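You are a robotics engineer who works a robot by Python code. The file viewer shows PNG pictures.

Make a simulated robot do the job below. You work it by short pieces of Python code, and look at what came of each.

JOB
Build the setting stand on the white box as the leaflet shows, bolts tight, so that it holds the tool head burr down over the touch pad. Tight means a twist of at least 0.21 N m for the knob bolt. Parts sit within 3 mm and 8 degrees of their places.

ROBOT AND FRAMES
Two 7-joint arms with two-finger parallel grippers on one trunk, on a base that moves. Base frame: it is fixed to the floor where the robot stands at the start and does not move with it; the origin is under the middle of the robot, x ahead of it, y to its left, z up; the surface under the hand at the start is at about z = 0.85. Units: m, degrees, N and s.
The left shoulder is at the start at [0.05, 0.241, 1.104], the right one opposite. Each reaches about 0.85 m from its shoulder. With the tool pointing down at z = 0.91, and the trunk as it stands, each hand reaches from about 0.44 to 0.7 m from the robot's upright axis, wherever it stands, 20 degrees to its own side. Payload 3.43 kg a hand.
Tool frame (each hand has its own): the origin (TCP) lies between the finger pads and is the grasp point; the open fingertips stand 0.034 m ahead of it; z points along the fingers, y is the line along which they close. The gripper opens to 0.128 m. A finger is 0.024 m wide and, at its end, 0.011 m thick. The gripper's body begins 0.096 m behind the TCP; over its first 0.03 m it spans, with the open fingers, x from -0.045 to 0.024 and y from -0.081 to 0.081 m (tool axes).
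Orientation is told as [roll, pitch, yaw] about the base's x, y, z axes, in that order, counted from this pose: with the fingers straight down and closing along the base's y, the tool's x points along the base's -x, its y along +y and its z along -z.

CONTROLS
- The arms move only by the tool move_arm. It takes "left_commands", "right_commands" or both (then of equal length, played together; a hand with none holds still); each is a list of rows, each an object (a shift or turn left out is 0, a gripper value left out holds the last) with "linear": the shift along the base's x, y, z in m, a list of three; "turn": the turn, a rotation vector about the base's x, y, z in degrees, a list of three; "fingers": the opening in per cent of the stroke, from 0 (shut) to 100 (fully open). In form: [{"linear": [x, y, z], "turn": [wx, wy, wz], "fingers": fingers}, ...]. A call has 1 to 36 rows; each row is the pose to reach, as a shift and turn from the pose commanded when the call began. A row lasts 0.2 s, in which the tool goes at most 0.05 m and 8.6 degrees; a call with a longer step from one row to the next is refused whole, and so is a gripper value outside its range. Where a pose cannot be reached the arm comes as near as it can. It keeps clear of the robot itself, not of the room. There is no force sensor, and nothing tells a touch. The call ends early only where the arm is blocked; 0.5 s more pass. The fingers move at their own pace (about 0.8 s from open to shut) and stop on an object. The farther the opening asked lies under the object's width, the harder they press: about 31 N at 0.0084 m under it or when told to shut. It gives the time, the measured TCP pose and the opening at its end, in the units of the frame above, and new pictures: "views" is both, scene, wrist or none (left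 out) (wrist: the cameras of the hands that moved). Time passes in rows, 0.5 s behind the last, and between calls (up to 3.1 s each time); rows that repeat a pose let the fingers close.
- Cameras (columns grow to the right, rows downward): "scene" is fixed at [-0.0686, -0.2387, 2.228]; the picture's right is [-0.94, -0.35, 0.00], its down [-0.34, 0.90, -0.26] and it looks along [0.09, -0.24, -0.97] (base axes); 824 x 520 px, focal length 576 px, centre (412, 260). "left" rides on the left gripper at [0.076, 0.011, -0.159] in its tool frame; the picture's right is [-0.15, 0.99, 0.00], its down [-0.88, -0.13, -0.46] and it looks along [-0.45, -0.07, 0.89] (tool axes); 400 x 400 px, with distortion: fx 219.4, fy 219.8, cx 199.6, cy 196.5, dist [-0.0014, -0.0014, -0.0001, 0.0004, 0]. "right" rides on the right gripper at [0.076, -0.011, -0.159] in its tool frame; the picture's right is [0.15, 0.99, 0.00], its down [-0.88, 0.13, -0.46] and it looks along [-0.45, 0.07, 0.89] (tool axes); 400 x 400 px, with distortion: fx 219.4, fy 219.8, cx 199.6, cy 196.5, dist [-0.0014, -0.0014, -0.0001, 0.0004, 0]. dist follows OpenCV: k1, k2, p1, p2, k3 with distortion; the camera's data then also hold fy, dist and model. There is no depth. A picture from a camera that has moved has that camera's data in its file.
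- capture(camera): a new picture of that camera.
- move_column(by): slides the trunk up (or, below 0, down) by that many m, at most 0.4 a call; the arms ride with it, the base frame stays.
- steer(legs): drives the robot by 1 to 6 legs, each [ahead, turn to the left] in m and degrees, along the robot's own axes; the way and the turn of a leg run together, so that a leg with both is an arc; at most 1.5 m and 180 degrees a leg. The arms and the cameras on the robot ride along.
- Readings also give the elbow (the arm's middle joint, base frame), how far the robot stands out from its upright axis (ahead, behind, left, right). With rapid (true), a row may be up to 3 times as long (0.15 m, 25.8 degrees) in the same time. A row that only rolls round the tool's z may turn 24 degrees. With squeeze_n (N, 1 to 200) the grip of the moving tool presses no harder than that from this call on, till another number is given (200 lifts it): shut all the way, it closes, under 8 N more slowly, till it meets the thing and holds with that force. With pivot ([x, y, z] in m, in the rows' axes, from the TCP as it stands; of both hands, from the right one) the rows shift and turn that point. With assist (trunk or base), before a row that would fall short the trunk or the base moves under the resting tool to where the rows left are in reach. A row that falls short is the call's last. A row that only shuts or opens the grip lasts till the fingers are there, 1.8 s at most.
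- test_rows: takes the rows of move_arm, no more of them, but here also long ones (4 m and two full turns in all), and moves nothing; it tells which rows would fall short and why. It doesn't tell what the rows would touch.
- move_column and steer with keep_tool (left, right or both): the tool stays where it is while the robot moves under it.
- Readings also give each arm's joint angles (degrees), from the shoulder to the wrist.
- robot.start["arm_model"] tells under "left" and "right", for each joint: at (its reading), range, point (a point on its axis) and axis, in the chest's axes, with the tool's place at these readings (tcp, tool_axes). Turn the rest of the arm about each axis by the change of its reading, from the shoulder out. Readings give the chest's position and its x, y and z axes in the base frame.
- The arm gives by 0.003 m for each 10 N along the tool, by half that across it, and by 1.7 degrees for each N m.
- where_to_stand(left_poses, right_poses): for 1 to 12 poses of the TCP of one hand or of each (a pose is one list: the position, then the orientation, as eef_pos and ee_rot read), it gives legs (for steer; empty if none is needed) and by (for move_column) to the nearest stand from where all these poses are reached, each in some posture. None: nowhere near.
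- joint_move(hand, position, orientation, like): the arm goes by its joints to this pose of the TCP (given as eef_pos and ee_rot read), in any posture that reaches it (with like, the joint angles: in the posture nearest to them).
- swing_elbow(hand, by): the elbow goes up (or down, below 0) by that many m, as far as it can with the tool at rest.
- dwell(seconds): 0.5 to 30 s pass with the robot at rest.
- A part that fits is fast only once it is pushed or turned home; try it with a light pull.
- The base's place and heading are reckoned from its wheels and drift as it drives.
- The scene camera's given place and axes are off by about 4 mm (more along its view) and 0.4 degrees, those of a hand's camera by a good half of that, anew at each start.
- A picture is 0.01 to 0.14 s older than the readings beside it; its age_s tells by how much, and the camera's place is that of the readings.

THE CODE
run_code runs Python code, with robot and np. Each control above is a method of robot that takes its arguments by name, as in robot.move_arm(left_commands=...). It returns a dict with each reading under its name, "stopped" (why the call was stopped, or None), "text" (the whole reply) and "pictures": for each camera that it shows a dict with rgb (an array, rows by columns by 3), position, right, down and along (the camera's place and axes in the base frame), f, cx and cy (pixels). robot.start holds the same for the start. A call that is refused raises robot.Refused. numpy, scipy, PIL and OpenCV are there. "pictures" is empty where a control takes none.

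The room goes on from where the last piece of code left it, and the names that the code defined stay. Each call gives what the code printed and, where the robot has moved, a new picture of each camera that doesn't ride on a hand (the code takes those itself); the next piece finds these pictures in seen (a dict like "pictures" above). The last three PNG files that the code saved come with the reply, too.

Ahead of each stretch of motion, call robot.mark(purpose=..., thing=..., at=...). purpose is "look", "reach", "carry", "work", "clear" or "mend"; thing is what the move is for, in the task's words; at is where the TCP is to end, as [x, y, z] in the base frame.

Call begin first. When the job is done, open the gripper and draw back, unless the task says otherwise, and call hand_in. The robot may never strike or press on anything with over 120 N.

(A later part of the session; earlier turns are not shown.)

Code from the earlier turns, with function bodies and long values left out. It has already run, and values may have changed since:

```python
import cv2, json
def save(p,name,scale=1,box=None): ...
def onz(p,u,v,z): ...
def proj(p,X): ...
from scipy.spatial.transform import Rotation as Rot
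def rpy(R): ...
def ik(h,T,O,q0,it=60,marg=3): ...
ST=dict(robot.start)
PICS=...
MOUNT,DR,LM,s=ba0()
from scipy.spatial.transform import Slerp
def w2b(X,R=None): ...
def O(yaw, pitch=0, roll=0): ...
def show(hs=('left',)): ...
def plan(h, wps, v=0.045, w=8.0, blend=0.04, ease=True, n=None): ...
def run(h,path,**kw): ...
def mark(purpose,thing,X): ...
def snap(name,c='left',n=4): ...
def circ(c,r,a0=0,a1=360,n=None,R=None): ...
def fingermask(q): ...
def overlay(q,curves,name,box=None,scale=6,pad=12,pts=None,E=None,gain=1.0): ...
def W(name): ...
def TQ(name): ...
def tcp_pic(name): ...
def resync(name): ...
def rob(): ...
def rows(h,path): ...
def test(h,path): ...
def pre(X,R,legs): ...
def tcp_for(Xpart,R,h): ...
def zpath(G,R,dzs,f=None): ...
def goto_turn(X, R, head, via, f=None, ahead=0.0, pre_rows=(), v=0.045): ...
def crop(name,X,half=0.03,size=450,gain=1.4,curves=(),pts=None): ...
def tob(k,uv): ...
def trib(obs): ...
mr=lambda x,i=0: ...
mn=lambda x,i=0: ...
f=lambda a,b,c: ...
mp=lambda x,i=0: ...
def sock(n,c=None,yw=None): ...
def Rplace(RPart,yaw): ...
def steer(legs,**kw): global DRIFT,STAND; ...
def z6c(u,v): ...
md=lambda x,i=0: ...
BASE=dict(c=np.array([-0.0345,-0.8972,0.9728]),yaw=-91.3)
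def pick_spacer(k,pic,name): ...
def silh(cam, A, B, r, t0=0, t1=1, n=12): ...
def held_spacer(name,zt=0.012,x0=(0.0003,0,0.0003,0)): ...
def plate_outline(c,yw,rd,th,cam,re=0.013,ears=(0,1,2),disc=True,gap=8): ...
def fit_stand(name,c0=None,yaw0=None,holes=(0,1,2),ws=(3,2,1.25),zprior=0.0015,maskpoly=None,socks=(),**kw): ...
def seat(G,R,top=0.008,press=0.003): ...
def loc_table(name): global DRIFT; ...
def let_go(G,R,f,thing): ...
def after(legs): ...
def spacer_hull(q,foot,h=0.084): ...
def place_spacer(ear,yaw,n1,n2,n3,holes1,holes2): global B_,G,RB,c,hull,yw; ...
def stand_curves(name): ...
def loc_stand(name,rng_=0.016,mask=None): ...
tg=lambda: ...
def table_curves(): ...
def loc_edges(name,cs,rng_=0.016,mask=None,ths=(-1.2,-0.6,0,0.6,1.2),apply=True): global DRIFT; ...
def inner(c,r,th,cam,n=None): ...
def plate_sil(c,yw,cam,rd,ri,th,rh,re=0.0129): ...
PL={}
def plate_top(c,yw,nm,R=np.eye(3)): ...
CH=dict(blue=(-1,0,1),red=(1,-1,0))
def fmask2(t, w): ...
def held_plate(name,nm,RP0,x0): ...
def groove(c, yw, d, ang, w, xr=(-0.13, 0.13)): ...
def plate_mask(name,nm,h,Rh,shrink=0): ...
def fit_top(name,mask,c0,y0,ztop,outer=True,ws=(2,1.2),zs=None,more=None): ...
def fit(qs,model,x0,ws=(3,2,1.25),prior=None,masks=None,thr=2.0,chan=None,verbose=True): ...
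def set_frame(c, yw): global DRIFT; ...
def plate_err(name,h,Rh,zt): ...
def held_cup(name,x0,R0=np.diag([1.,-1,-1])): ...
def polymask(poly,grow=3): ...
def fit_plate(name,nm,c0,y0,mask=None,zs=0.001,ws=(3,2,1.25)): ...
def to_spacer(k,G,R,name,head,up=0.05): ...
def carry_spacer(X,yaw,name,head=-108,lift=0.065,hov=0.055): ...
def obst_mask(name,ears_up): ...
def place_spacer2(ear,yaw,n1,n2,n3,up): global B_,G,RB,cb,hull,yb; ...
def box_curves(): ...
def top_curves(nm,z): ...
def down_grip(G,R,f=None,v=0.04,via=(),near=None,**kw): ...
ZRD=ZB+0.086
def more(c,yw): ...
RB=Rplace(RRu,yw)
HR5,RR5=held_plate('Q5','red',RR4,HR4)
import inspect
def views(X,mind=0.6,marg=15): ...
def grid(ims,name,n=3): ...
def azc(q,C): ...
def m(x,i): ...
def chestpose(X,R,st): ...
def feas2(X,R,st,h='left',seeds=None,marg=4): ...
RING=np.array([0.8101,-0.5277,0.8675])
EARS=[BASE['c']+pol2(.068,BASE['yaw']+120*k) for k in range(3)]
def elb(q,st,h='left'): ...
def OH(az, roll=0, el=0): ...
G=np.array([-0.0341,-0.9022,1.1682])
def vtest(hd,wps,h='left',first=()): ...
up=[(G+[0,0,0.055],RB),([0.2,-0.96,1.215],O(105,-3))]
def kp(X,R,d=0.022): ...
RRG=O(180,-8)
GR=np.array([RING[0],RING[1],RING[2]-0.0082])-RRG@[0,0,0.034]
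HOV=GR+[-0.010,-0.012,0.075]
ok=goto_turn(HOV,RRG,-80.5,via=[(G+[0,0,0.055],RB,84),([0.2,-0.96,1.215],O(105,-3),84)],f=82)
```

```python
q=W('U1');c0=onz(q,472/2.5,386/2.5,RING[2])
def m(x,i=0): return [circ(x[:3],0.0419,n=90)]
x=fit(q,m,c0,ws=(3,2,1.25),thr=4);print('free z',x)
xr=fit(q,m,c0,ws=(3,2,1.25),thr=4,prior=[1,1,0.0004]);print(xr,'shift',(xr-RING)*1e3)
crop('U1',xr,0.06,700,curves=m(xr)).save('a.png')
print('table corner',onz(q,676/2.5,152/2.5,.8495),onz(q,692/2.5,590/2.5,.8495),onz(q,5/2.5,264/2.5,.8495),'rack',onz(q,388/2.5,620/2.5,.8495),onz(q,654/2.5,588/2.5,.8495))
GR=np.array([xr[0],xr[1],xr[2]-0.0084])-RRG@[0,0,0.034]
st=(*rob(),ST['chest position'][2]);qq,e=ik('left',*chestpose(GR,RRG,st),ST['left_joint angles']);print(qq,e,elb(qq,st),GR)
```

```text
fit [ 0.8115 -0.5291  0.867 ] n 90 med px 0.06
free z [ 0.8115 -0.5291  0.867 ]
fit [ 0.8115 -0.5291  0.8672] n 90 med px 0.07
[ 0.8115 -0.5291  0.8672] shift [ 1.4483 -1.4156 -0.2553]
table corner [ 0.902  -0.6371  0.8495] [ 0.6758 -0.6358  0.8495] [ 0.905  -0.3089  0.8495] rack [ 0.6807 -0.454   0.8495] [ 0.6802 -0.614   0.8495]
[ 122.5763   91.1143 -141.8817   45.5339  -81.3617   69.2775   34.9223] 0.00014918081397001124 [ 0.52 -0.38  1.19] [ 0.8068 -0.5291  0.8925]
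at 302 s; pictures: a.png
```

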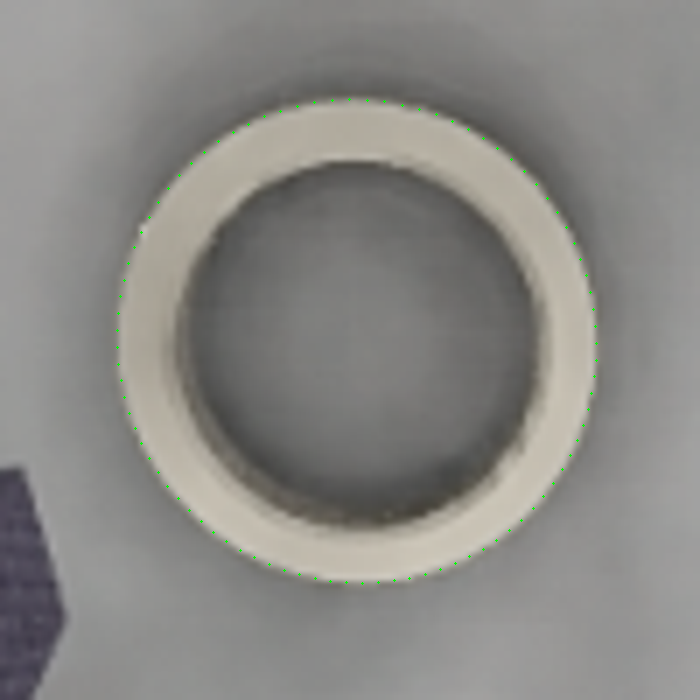

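```python
for k in ('H1','H2','H3','G2','Q2','Y2','Y3'):
    p,R=tcp_pic(k);print(k,p,rpy(R).round(1),'tip z',(p+R@[0,0,.034])[2].round(4),PICS[k]['width'])
print(LM['cup'],HR5)
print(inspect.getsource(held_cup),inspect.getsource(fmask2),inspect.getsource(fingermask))
grid([overlay(W(k),[],None,box=(100,100,300,300),scale=3.5,gain=1.6) for k in ('H2','Q2','Y3','E2')],'a.png',2)
```

```text
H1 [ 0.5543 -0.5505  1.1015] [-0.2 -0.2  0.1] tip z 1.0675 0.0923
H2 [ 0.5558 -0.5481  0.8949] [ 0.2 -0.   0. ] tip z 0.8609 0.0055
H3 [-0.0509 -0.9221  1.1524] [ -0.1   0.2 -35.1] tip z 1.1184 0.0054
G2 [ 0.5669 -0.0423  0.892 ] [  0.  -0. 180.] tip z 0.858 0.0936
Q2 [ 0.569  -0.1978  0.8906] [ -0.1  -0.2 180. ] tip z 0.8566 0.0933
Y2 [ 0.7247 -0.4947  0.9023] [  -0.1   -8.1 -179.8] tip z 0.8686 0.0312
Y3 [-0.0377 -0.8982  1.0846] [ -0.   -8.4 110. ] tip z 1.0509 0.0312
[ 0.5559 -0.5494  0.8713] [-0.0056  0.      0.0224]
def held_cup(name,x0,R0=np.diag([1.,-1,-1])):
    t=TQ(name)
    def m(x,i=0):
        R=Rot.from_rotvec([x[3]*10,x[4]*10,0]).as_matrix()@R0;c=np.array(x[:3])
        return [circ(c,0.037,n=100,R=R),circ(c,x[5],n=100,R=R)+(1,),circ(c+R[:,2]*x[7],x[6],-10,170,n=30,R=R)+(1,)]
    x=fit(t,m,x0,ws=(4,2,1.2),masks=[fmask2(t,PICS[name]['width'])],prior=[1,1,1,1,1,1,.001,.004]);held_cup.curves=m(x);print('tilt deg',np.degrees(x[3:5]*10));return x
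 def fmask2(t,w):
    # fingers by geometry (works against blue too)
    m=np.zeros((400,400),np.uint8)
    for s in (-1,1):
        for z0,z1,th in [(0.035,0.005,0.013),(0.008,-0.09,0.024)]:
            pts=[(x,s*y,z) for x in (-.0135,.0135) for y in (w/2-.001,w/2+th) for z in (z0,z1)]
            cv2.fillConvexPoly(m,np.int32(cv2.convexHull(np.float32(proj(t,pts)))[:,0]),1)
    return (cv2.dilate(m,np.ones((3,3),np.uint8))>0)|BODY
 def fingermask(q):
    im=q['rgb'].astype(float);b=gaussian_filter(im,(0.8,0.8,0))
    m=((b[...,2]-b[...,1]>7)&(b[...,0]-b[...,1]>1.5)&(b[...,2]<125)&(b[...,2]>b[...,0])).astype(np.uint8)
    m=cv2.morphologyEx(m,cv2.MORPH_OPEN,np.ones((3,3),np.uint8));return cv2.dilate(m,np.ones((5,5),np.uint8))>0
at 302 s; pictures: a.png
```

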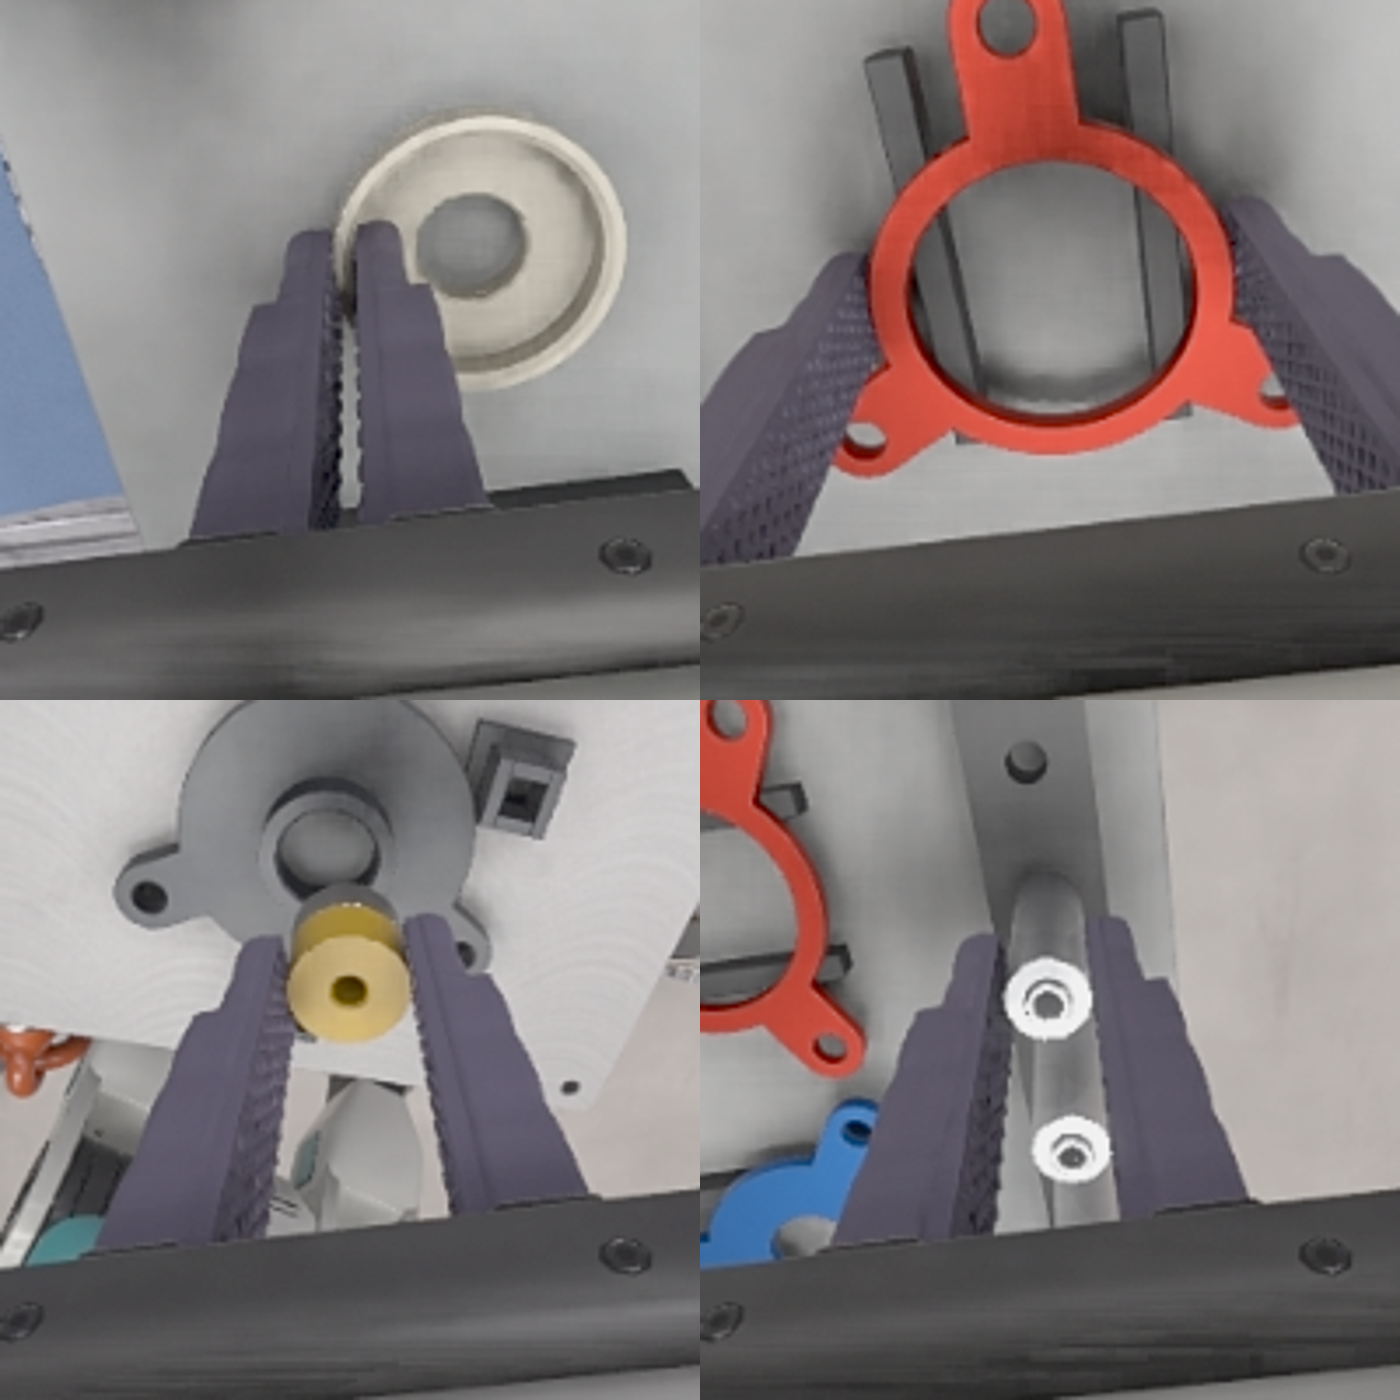

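```python
resync('U1');RRG=O(180,-5)
GR=np.array([xr[0],xr[1],xr[2]-0.0092])-RRG@[0,0,0.034]
mark('reach','ring',GR)
path=plan('left',[(GR+[0,0,0.022],RRG,76)],v=0.04,ease=False)+zpath(GR,RRG,[0.007,0.0],74)+zpath(GR,RRG,[0.0],0)
print(test('left',path) and run('left',path,squeeze_n=7.5))
snap('U2');show();save(W('U2'),'a.png',2.5)
def held_ring(name,R0,x0):
    t=TQ(name)
    def m(x,i=0):
        R=Rot.from_rotvec([x[3]*10,x[4]*10,0]).as_matrix()@R0;c=np.array(x[:3])
        return [circ(c,0.0419,n=120,R=R)]
    x=fit(t,m,list(x0)+[0,0],ws=(3,2,1.2),masks=[fmask2(t,PICS[name]['width'])],prior=[1,1,1,.002,.002],thr=4);held_ring.curves=m(x)
    print(name,'in tool mm',x[:3]*1e3,'tilt deg',np.degrees(x[3:5]*10));return x[:3],Rot.from_rotvec([x[3]*10,x[4]*10,0]).as_matrix()@R0
HG2,RG2=held_ring('U2',RRG.T,RRG.T@(xr-GR));print('expected',RRG.T@(xr-GR)*1e3)
```

```text
every row is in reach
True
stopped None t 304.0 robot [-0.1104, -0.4053, -91.4] chest z 1.2048
left w [ 0.8066 -0.5298  0.892 ] rpy [   0.1    5.  -180. ] open 0.0832 q [96.4, 85.6, -124.3, 35.7, -68.8, 70.1, 28.1] elbow [ 0.522 -0.412  1.199] cmd-meas mm [ 2.   0.7 -0.1]
fit [ 0.0005  0.0001  0.0252  0.0005 -0.0004] n 91 med px 0.09
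U2 in tool mm [ 0.4756  0.1122 25.2093] tilt deg [ 0.2823 -0.2259]
expected [ 0.8018 -0.     24.835 ]
at 304 s; pictures: scene, a.png
```

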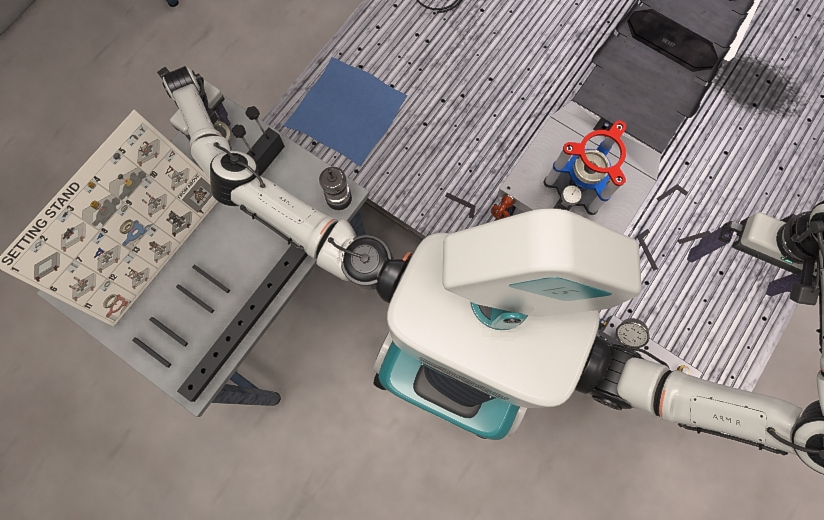

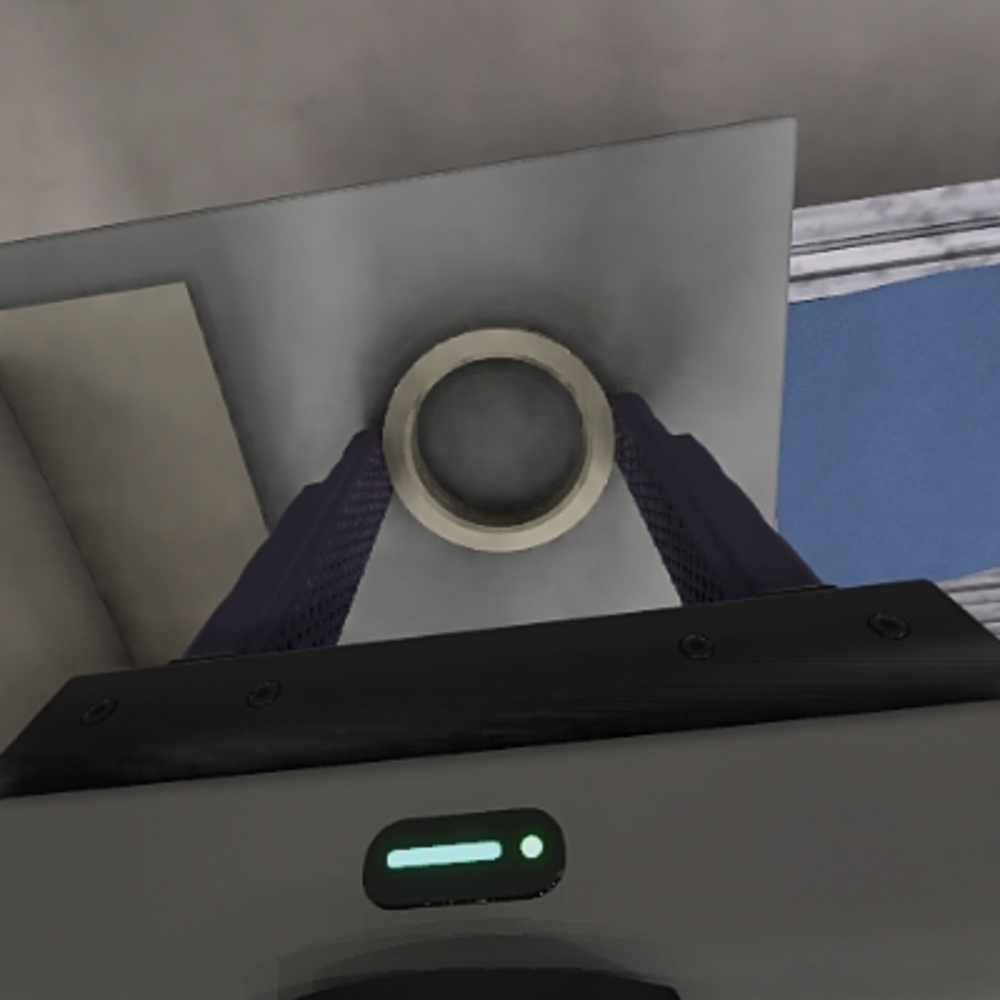

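```python
RP=O(90,-5);GP=tcp_for(BASE['c']+[0,0,ZRD+0.010],RP,HG2);mark('carry','ring',GP)
path=plan('left',[(GR+[-0.003,-0.003,0.09],RRG),([0.765,-0.66,1.10],O(168,-5)),([0.55,-0.86,1.19],O(140,-5)),([0.2,-0.93,1.215],O(105,-5)),(GP+[0,0,0.027],RP)],blend=0.08)
print(len(path),test('left',path) and run('left',path,squeeze_n=15))
snap('U3');show();save(W('U3'),'a.png',2.5);HG3,RG3=held_ring('U3',RG2,HG2)
```

```text
every row is in reach
28 True
stopped None t 310.0 robot [-0.1104, -0.4053, -91.4] chest z 1.2053
left w [-0.0356 -0.8948  1.2067] rpy [ 0.   4.9 89.9] open 0.083 q [118.6, -8.6, -86.5, 51.5, -70.7, 103.3, 53.8] elbow [ 0.19  -0.695  1.351] cmd-meas mm [ 1.2  0.3 -0. ]
fit [ 0.001   0.0003  0.025   0.0005 -0.0025] n 91 med px 0.12
U3 in tool mm [ 1.0377  0.251  24.9668] tilt deg [ 0.275  -1.4292]
at 310 s; pictures: scene, a.png
```

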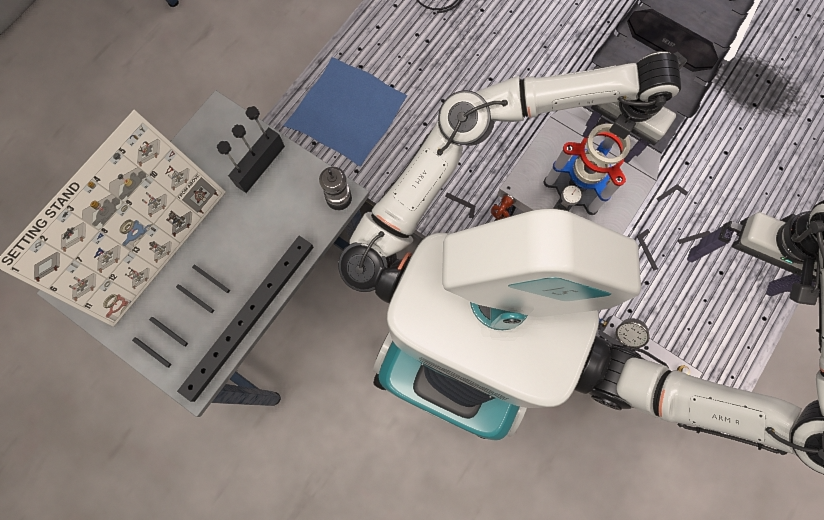

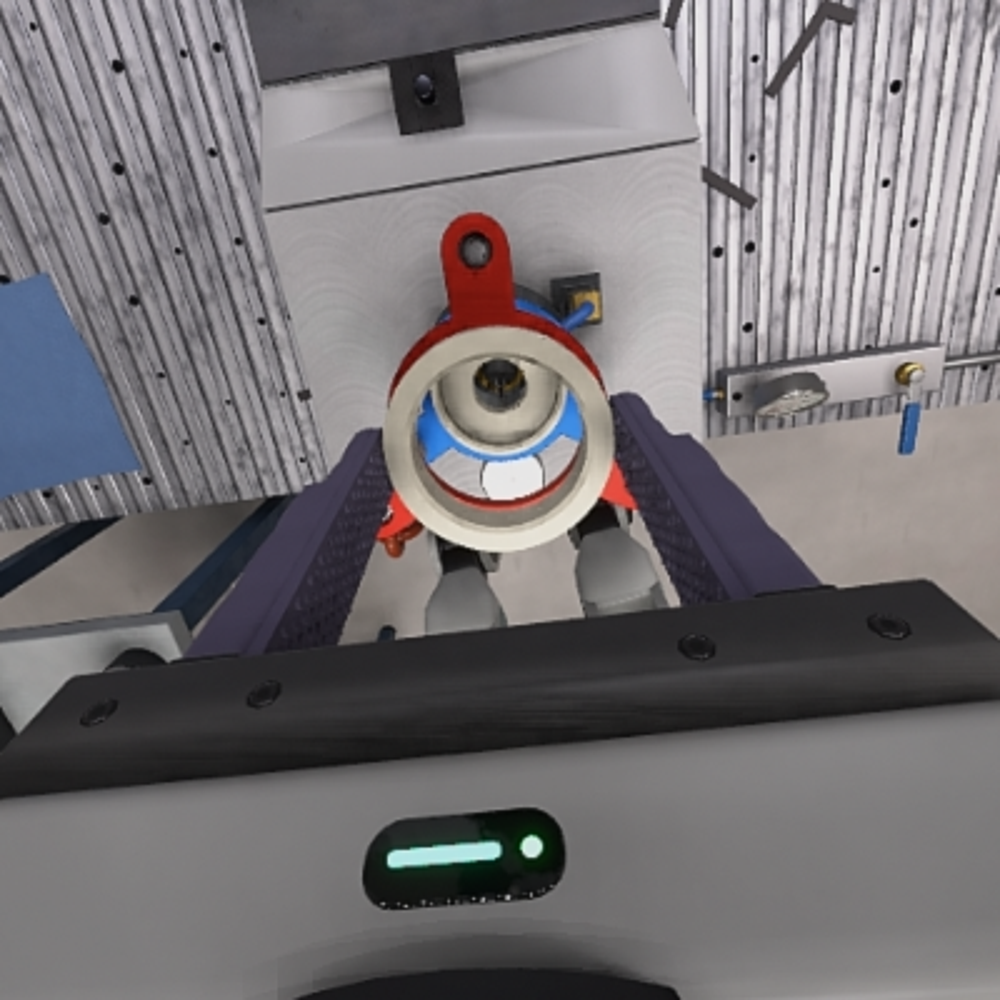

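```python
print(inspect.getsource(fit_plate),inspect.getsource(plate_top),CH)
def ring_mask(name,h,R):
    t=TQ(name);m=np.zeros((400,400),np.uint8)
    o=np.vstack([proj(t,circ(h,.0425,n=60,R=R)[0]),proj(t,circ(h-R[:,2]*.010,.0425,n=60,R=R)[0]),proj(t,circ(h-R[:,2]*.018,.037,n=60,R=R)[0])])
    cv2.fillConvexPoly(m,np.int32(cv2.convexHull(np.float32(o))[:,0]),1)
    a=cv2.fillPoly(np.zeros((400,400),np.uint8),[np.int32(proj(t,circ(h,.032,n=60,R=R)[0]))],1);b=cv2.fillPoly(np.zeros((400,400),np.uint8),[np.int32(proj(t,circ(h-R[:,2]*.018,.032,n=60,R=R)[0]))],1)
    m[(a>0)&(b>0)]=0
    return (cv2.dilate(m,np.ones((3,3),np.uint8))>0)|fmask2(t,PICS[name]['width'])
def fit_red(name,c0,y0,mask,ws=(4,2,1.2),zs=0.001):
    q=W(name)
    def m(x,i=0): return plate_top(np.array(x[:3]),x[3]*1000,'red')
    x=fit(q,m,[*c0,y0/1000],ws=ws,masks=[mask],prior=[1,1,zs,.003],thr=8,chan=CH['red']);fit_red.curves=m(x);return x[:3],x[3]*1000
mk=ring_mask('U3',HG3,RG3)
RC=BASE['c']+[0,0,ZRD]
e0=onz(W('U3'),475/2.5,248/2.5,RC[2]);print(e0-EARS[0])
cr,yr=fit_red('U3',RC+(e0-EARS[0])*[1,1,0],BASE['yaw'],mk);print(cr-RC,yr)
overlay(W('U3'),fit_red.curves,'a.png',box=(130,70,270,240),scale=7,E=fit.E[0],gain=1.3)
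p,R=tcp_pic('U3');print('ring - plate',(p+R@HG3-cr)*1e3)
```

```text
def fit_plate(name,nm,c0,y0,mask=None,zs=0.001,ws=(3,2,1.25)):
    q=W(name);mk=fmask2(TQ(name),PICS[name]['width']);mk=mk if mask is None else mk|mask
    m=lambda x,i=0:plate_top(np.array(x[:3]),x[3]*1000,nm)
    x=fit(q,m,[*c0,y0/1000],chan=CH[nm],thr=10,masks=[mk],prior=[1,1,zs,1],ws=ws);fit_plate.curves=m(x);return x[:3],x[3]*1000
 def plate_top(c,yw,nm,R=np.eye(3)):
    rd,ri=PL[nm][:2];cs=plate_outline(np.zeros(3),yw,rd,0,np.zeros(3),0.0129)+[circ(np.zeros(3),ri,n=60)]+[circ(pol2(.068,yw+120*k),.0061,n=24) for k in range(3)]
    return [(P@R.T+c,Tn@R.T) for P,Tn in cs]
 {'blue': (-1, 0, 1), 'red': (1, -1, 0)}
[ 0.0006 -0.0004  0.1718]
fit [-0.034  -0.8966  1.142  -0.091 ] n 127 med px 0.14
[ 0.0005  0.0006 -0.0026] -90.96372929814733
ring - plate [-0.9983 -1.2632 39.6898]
at 310 s; pictures: a.png
```

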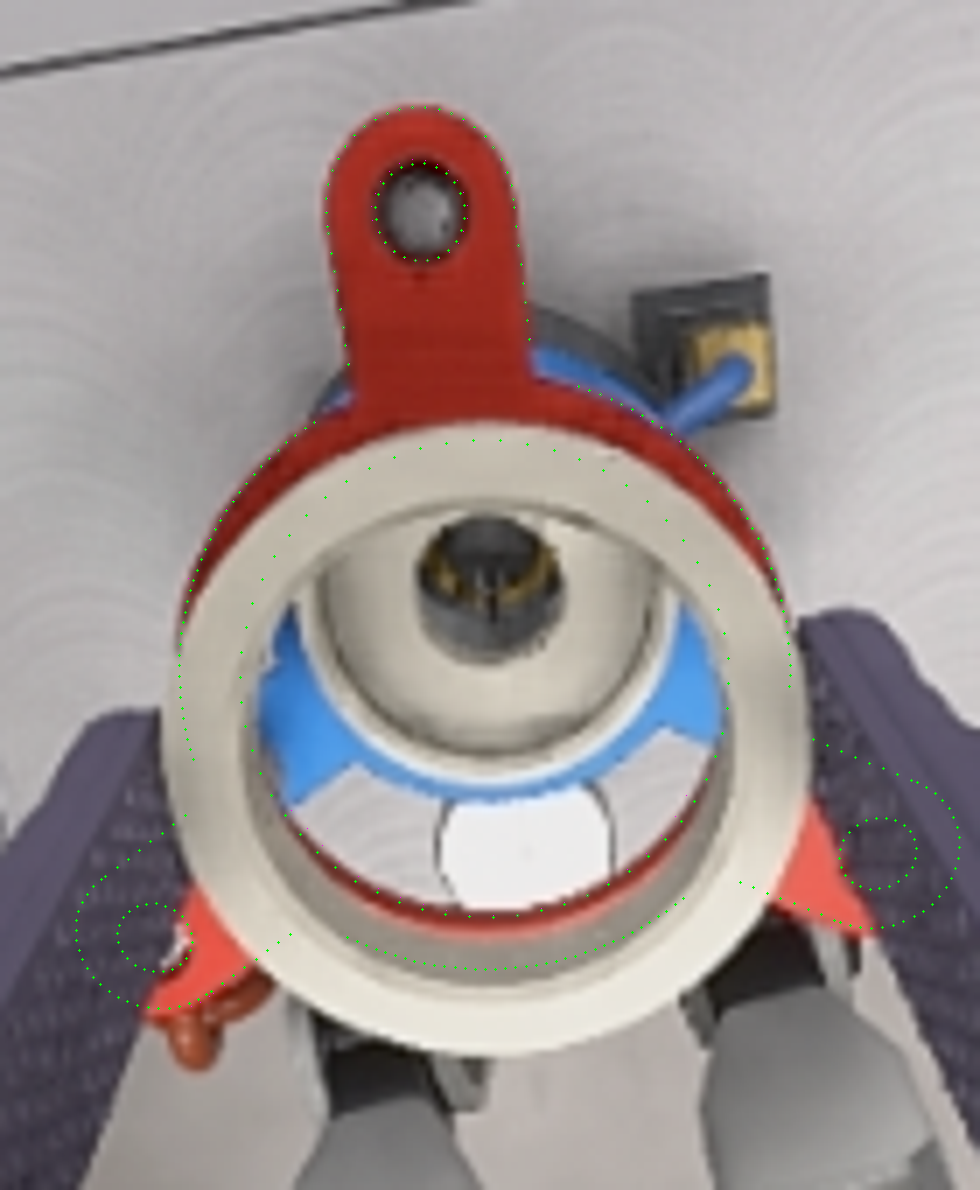

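```python
print(PL)
def fit_red(name,c0,y0,mask,ws=(3,2,1.2),zs=0.001):
    q=W(name);a=azc(q,c0)
    def m(x,i=0):
        c=np.array(x[:3]);cs=plate_top(c,x[3]*1000,'red');cs.pop(12)
        return cs+[circ(c-[0,0,.006],PL['red'][1],a+120,a+240,n=40)]
    x=fit(q,m,[*c0,y0/1000],ws=ws,masks=[mask],prior=[1,1,zs,.003],thr=8,chan=CH['red']);fit_red.curves=m(x);return x[:3],x[3]*1000
cr,yr=fit_red('U3',RC+(e0-EARS[0])*[1,1,0],BASE['yaw'],mk);print(cr-RC,yr)
overlay(W('U3'),fit_red.curves,'a.png',box=(130,70,270,240),scale=7,E=fit.E[0],gain=1.3)
p,R=tcp_pic('U3');print('ring - plate',(p+R@HG3-cr)*1e3)
```

```text
{'blue': array([0.0467, 0.0204, 0.0013, 0.0061]), 'red': array([0.0467, 0.0374, 0.001 , 0.0061])}
fit [-0.034  -0.8965  1.1455 -0.0912] n 151 med px 0.2
[0.0005 0.0007 0.0009] -91.24691097930491
ring - plate [-1.0392 -1.4202 36.2428]
at 310 s; pictures: a.png
```

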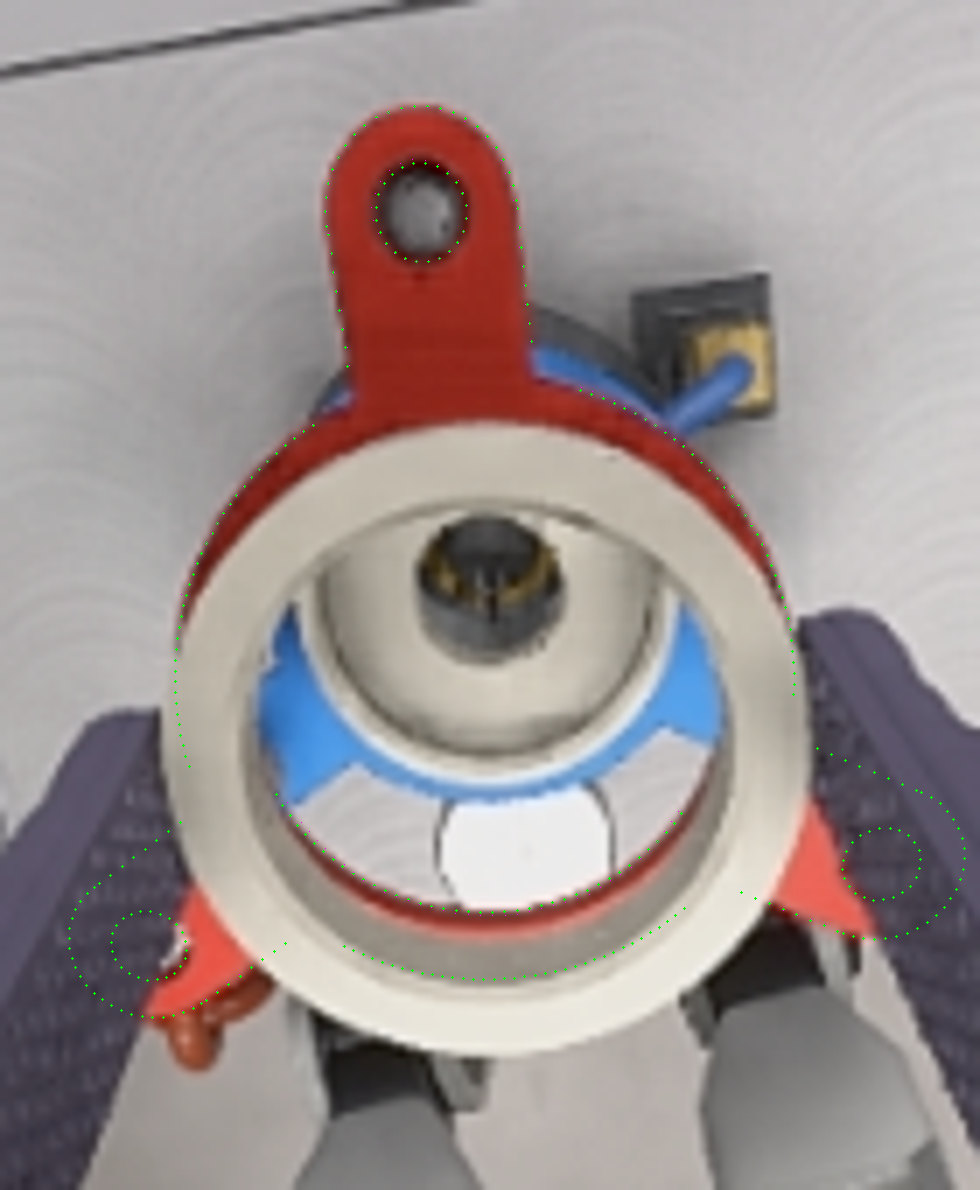

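```python
resync('U3')
RGm=Slerp([0,1],Rot.from_matrix([RRG.T,RG3]))(0.6).as_matrix()
RP=Rplace(RGm,-90);print(rpy(RP))
GP=tcp_for(cr+[0,0,0.010],RP,HG3);mark('carry','ring',GP)
run('left',zpath(GP,RP,[0.016,0.0115]));snap('U4');HG4,RG4=held_ring('U4',RGm,HG3)
cr,yr=fit_red('U4',cr,yr,ring_mask('U4',HG4,RG4),ws=(2,1.2));p,R=tcp_pic('U4');e=(p+R@HG4-cr)*1e3;print('ring - plate',e)
if np.hypot(*e[:2])<1.2:
    resync('U4');GP=tcp_for(cr+[0,0,0.010],RP,HG4);mark('work','ring',GP)
    run('left',zpath(GP,RP,[0.009,0.005,0.001,-0.002,-0.004]));snap('U5');HG5,RG5=held_ring('U5',RG4,HG4)
    cr,yr=fit_red('U5',cr,yr,ring_mask('U5',HG5,RG5),ws=(2,1.2));p,R=tcp_pic('U5');print('ring - plate',(p+R@HG5-cr)*1e3,cr);save(W('U5'),'a.png',2.5)
show()
```

```text
[ 0.3349  5.993  90.0047]
fit [ 0.0009  0.0002  0.0253  0.0004 -0.0017] n 91 med px 0.12
U4 in tool mm [ 0.9471  0.2045 25.2677] tilt deg [ 0.2248 -0.9754]
fit [-0.0345 -0.8964  1.1461 -0.0913] n 120 med px 0.13
ring - plate [ 0.1005 -0.5197 21.6973]
fit [ 0.0009  0.0002  0.0254  0.0001 -0.0002] n 91 med px 0.12
U5 in tool mm [ 0.8895  0.2251 25.4057] tilt deg [ 0.0673 -0.1244]
fit [-0.0341 -0.897   1.1464 -0.0912] n 127 med px 0.13
ring - plate [ 0.1711 -0.0749 12.2588] [-0.0341 -0.897   1.1464]
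stopped None t 311.8 robot [-0.1104, -0.4053, -91.4] chest z 1.2047
left w [-0.0323 -0.8935  1.1841] rpy [-0.   6.3 89.9] open 0.083 q [116.6, -5.7, -87.6, 59.0, -72.2, 99.5, 57.4] elbow [ 0.206 -0.701  1.344] cmd-meas mm [-1.8  0.7 -7. ]
at 312 s; pictures: scene, a.png
```

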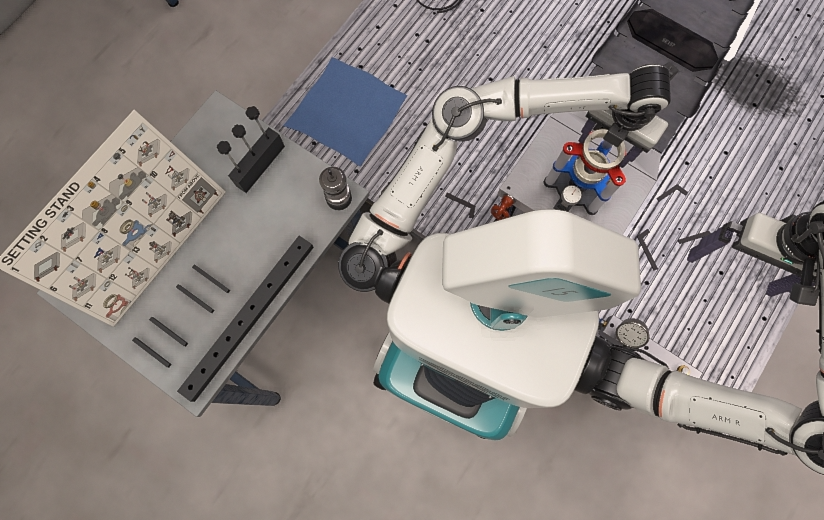

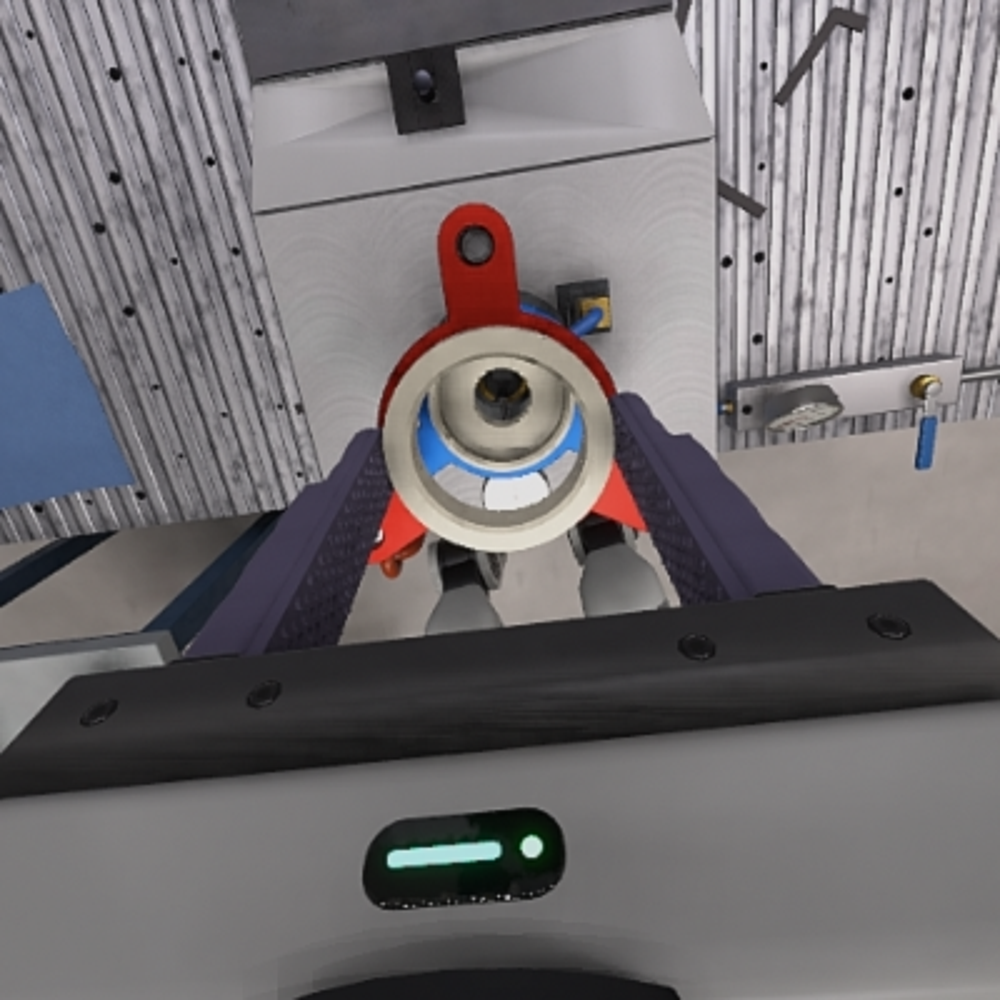

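```python
ims=[]
for k,c_ in (('K2',[0.8102,-0.5277]),('K3',[0.8111,-0.5275])):
    C=np.array([*c_,0.8675]);a=azc(W(k),C)
    ims.append(crop(k,C,0.055,700,gain=1.8))
    ims.append(crop(k,C,0.055,700,gain=1.8,curves=[circ(C-[0,0,.012],.042,a-80,a+80,n=30),circ(C-[0,0,.018],.0365,a-80,a+80,n=30)]))
grid(ims,'a.png',2)
from scipy.ndimage import map_coordinates
for k,c_ in (('K2',[0.8102,-0.5277]),('K3',[0.8111,-0.5275])):
    q=W(k);C=np.array([*c_,0.8675]);a=azc(q,C);g=q['rgb'].astype(float).mean(2)
    print(k,[ (d,int(map_coordinates(g,(proj(q,circ(C-[0,0,d/1000],.042,a-20,a+20,n=30)[0])-0.5)[:,::-1].T,order=1).mean())) for d in range(-2,22)])
```

```text
K2 [(-2, 180), (-1, 174), (0, 141), (1, 104), (2, 96), (3, 96), (4, 96), (5, 93), (6, 92), (7, 91), (8, 90), (9, 79), (10, 50), (11, 28), (12, 27), (13, 39), (14, 53), (15, 60), (16, 68), (17, 75), (18, 80), (19, 85), (20, 89), (21, 93)]
K3 [(-2, 185), (-1, 176), (0, 144), (1, 108), (2, 93), (3, 92), (4, 93), (5, 93), (6, 94), (7, 94), (8, 93), (9, 80), (10, 53), (11, 29), (12, 22), (13, 31), (14, 50), (15, 68), (16, 76), (17, 79), (18, 83), (19, 87), (20, 91), (21, 96)]
at 312 s; pictures: a.png
```

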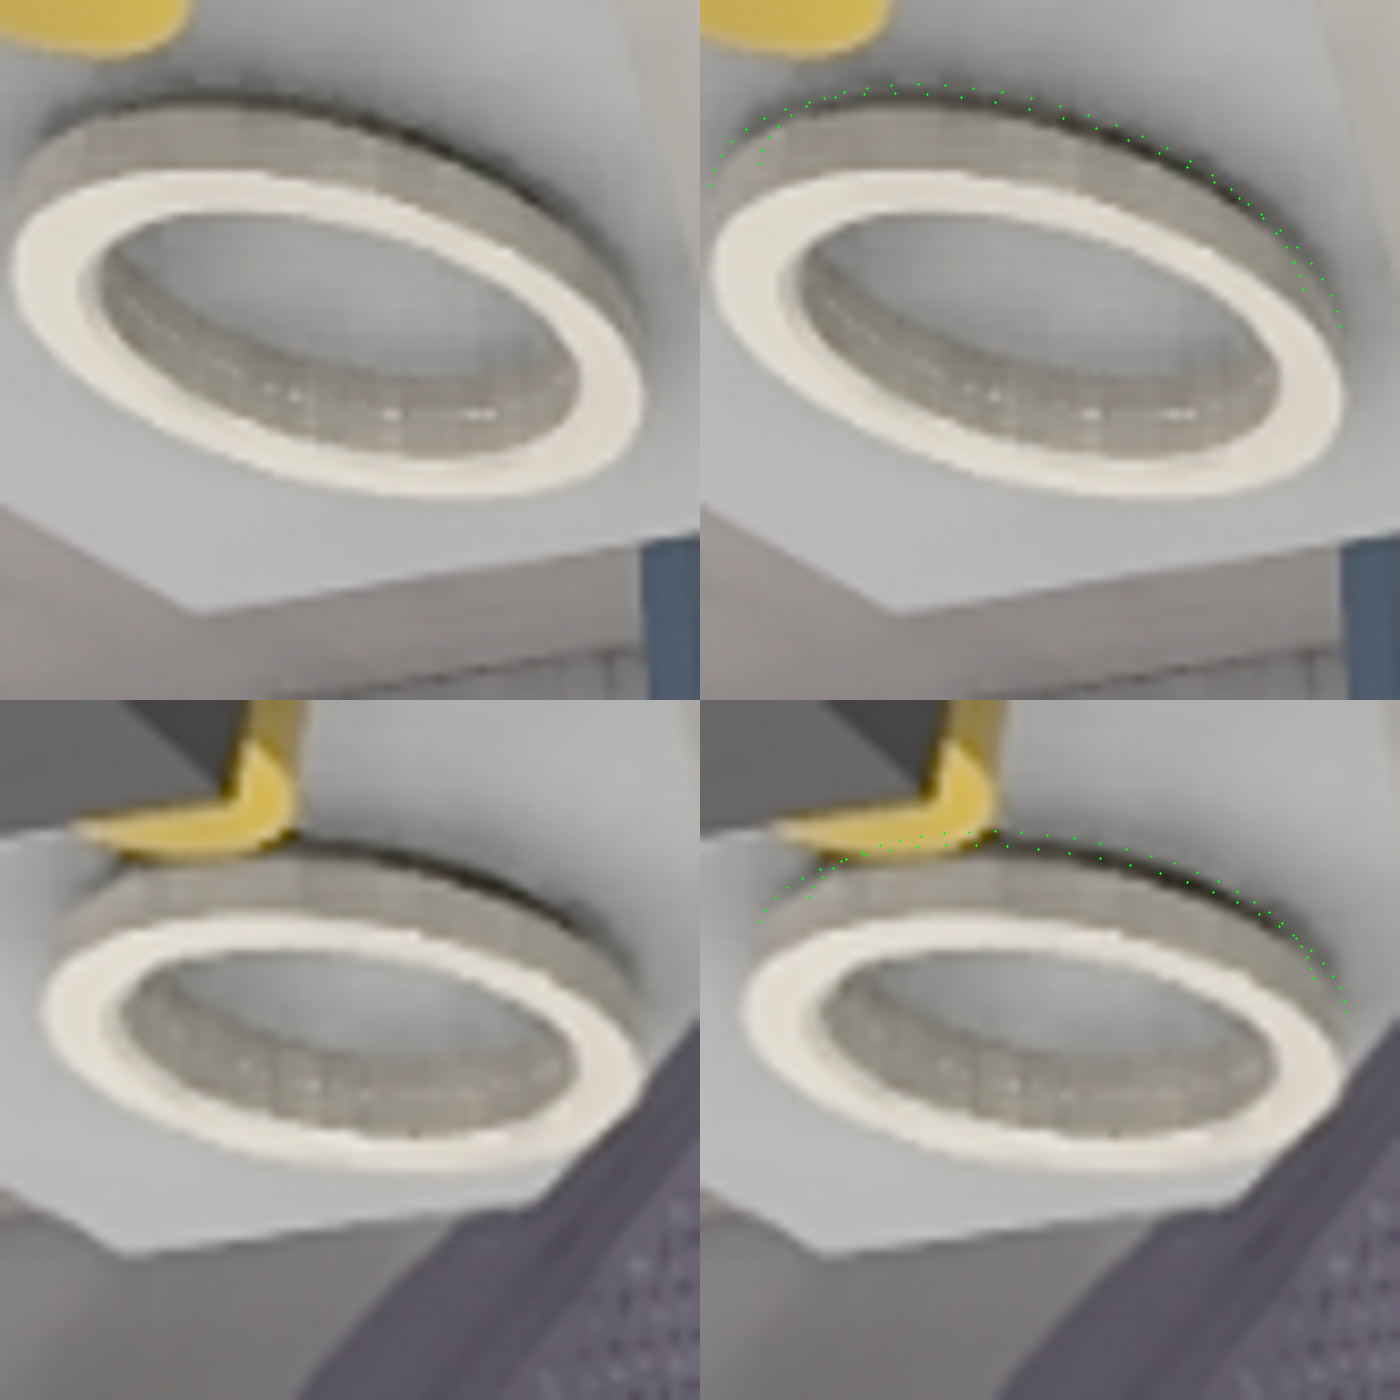

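```python
p,R=tcp_pic('U5');print('ring tilt',np.degrees((R@RG5)[:2,2]))
GL=GP+[0,0,0.003];mark('clear','ring',GL+[0,0,0.05])
run('left',zpath(GL,RP,[0.0])+zpath(GL,RP,[0.0],76))
snap('U6');HG6,RG6=held_ring('U6',RG5,HG5)
cr,yr=fit_red('U6',cr,yr,ring_mask('U6',HG6,RG6),ws=(2,1.2));p,R=tcp_pic('U6');print('ring - plate',(p+R@HG6-cr)*1e3,cr,'tilt',np.degrees((R@RG6)[:2,2]));show()
overlay(W('U6'),fit_red.curves,'a.png',box=(130,70,270,240),scale=7,gain=1.3)
```

```text
ring tilt [-0.6537 -0.5777]
fit [ 0.0009  0.0004  0.0262 -0.0003 -0.0008] n 120 med px 0.1
U6 in tool mm [ 0.9413  0.3716 26.1963] tilt deg [-0.1743 -0.4354]
fit [-0.034  -0.897   1.1466 -0.0912] n 175 med px 0.13
ring - plate [ 0.1892 -0.1335 11.0186] [-0.034  -0.897   1.1466] tilt [-0.5164 -1.0622]
stopped None t 312.5 robot [-0.1104, -0.4053, -91.4] chest z 1.2045
left w [-0.0321 -0.8934  1.1839] rpy [-0.   6.3 89.9] open 0.0978 q [116.6, -5.7, -87.6, 59.1, -72.1, 99.6, 57.5] elbow [ 0.206 -0.701  1.344] cmd-meas mm [-2.   0.6  0.2]
at 313 s; pictures: scene, a.png
```

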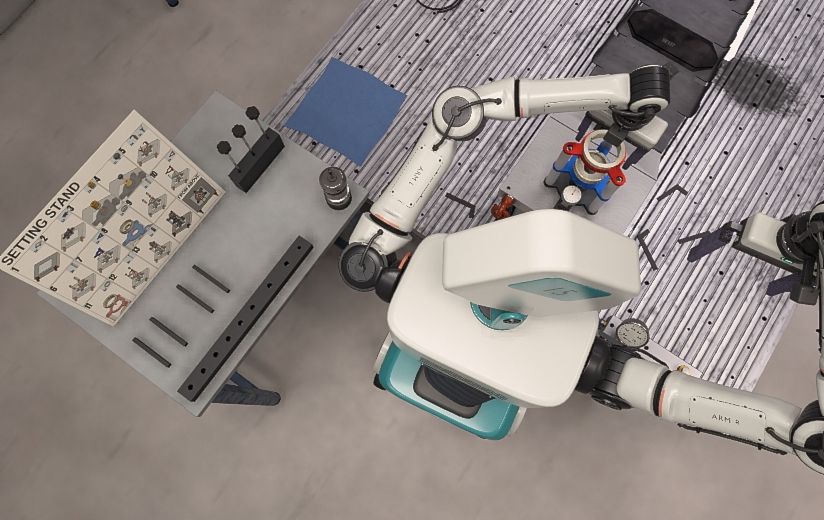

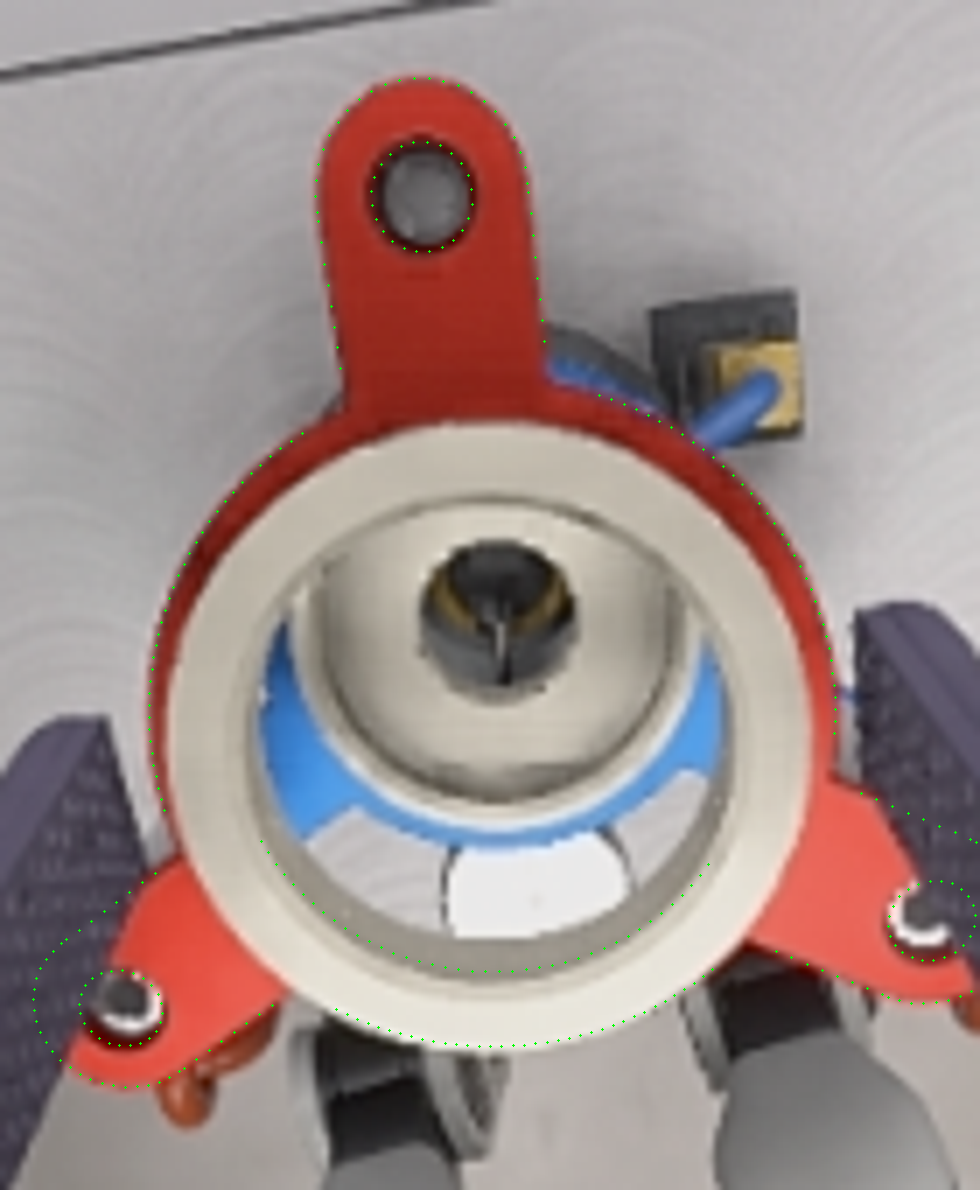

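```python
KN=[np.array([0.6635,y,1.042]) for y in (-0.5893,-0.5344,-0.4795)]
def ltest(wps,h='left'):
    return robot.test_rows(**{h+'_commands':rows(h,[(*w2b(X,R),None) for X,R in wps])})['text']
p_=35
for yr_ in (-20,-35):
  for ye in (-100,-115):
    for i,k in ((0,0),(1,2),(2,1)):
        RK=O(yr_,p_);RE=O(ye,p_);g=kp(KN[i],RK,0.02)
        wps=[(GL+[0,0,0.04],RP),([0.25,-0.88,1.22],O(50,5)),([0.55,-0.72,1.16],O(5,25)),(g-RK[:,2]*0.05,RK),(g,RK),(g+[0,0,0.09],RK),
             ([0.58,-0.74,1.24],O(-50,p_)),([0.35,-0.90,1.34],O(-80,p_)),(kp([*EARS[k][:2],1.362],RE,0.02),RE),(kp([*EARS[k][:2],1.165],RE,0.02),RE)]
        print(yr_,ye,i,k,ltest(wps)[:140])
```

```text
-20 -100 0 0 left hand would fall short: row 4, 5, 6, 7 (row 4: joint 1, 6 at its end (1 is at the shoulder); short by 0.113 m and 18.0 degrees; another 
-20 -100 1 2 left hand would fall short: row 4, 5, 6, 7 (row 4: joint 1, 3, 6 at its end (1 is at the shoulder); short by 0.166 m and 20.0 degrees; anoth
-20 -100 2 1 left hand would fall short: row 4, 5, 6, 7 (row 4: joint 1, 3, 6 at its end (1 is at the shoulder); short by 0.218 m and 22.0 degrees; anoth
-20 -115 0 0 left hand would fall short: row 4, 5, 6, 7 (row 4: joint 1, 6 at its end (1 is at the shoulder); short by 0.113 m and 18.0 degrees; another 
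-20 -115 1 2 left hand would fall short: row 4, 5, 6, 7 (row 4: joint 1, 3, 6 at its end (1 is at the shoulder); short by 0.166 m and 20.0 degrees; anoth
-20 -115 2 1 left hand would fall short: row 4, 5, 6, 7 (row 4: joint 1, 3, 6 at its end (1 is at the shoulder); short by 0.218 m and 22.0 degrees; anoth
-35 -100 0 0 every row is in reach
-35 -100 1 2 left hand would fall short: row 4, 5, 6, 7 (row 4: joint 1, 6 at its end (1 is at the shoulder); short by 0.177 m and 32.0 degrees; another 
-35 -100 2 1 left hand would fall short: row 4, 5, 6, 7 (row 4: joint 1, 6 at its end (1 is at the shoulder); short by 0.23 m and 34.0 degrees; another p
-35 -115 0 0 every row is in reach
-35 -115 1 2 left hand would fall short: row 4, 5, 6, 7 (row 4: joint 1, 6 at its end (1 is at the shoulder); short by 0.177 m and 32.0 degrees; another 
-35 -115 2 1 left hand would fall short: row 4, 5, 6, 7 (row 4: joint 1, 6 at its end (1 is at the shoulder); short by 0.23 m and 34.0 degrees; another p
at 313 s; pictures: scene
```

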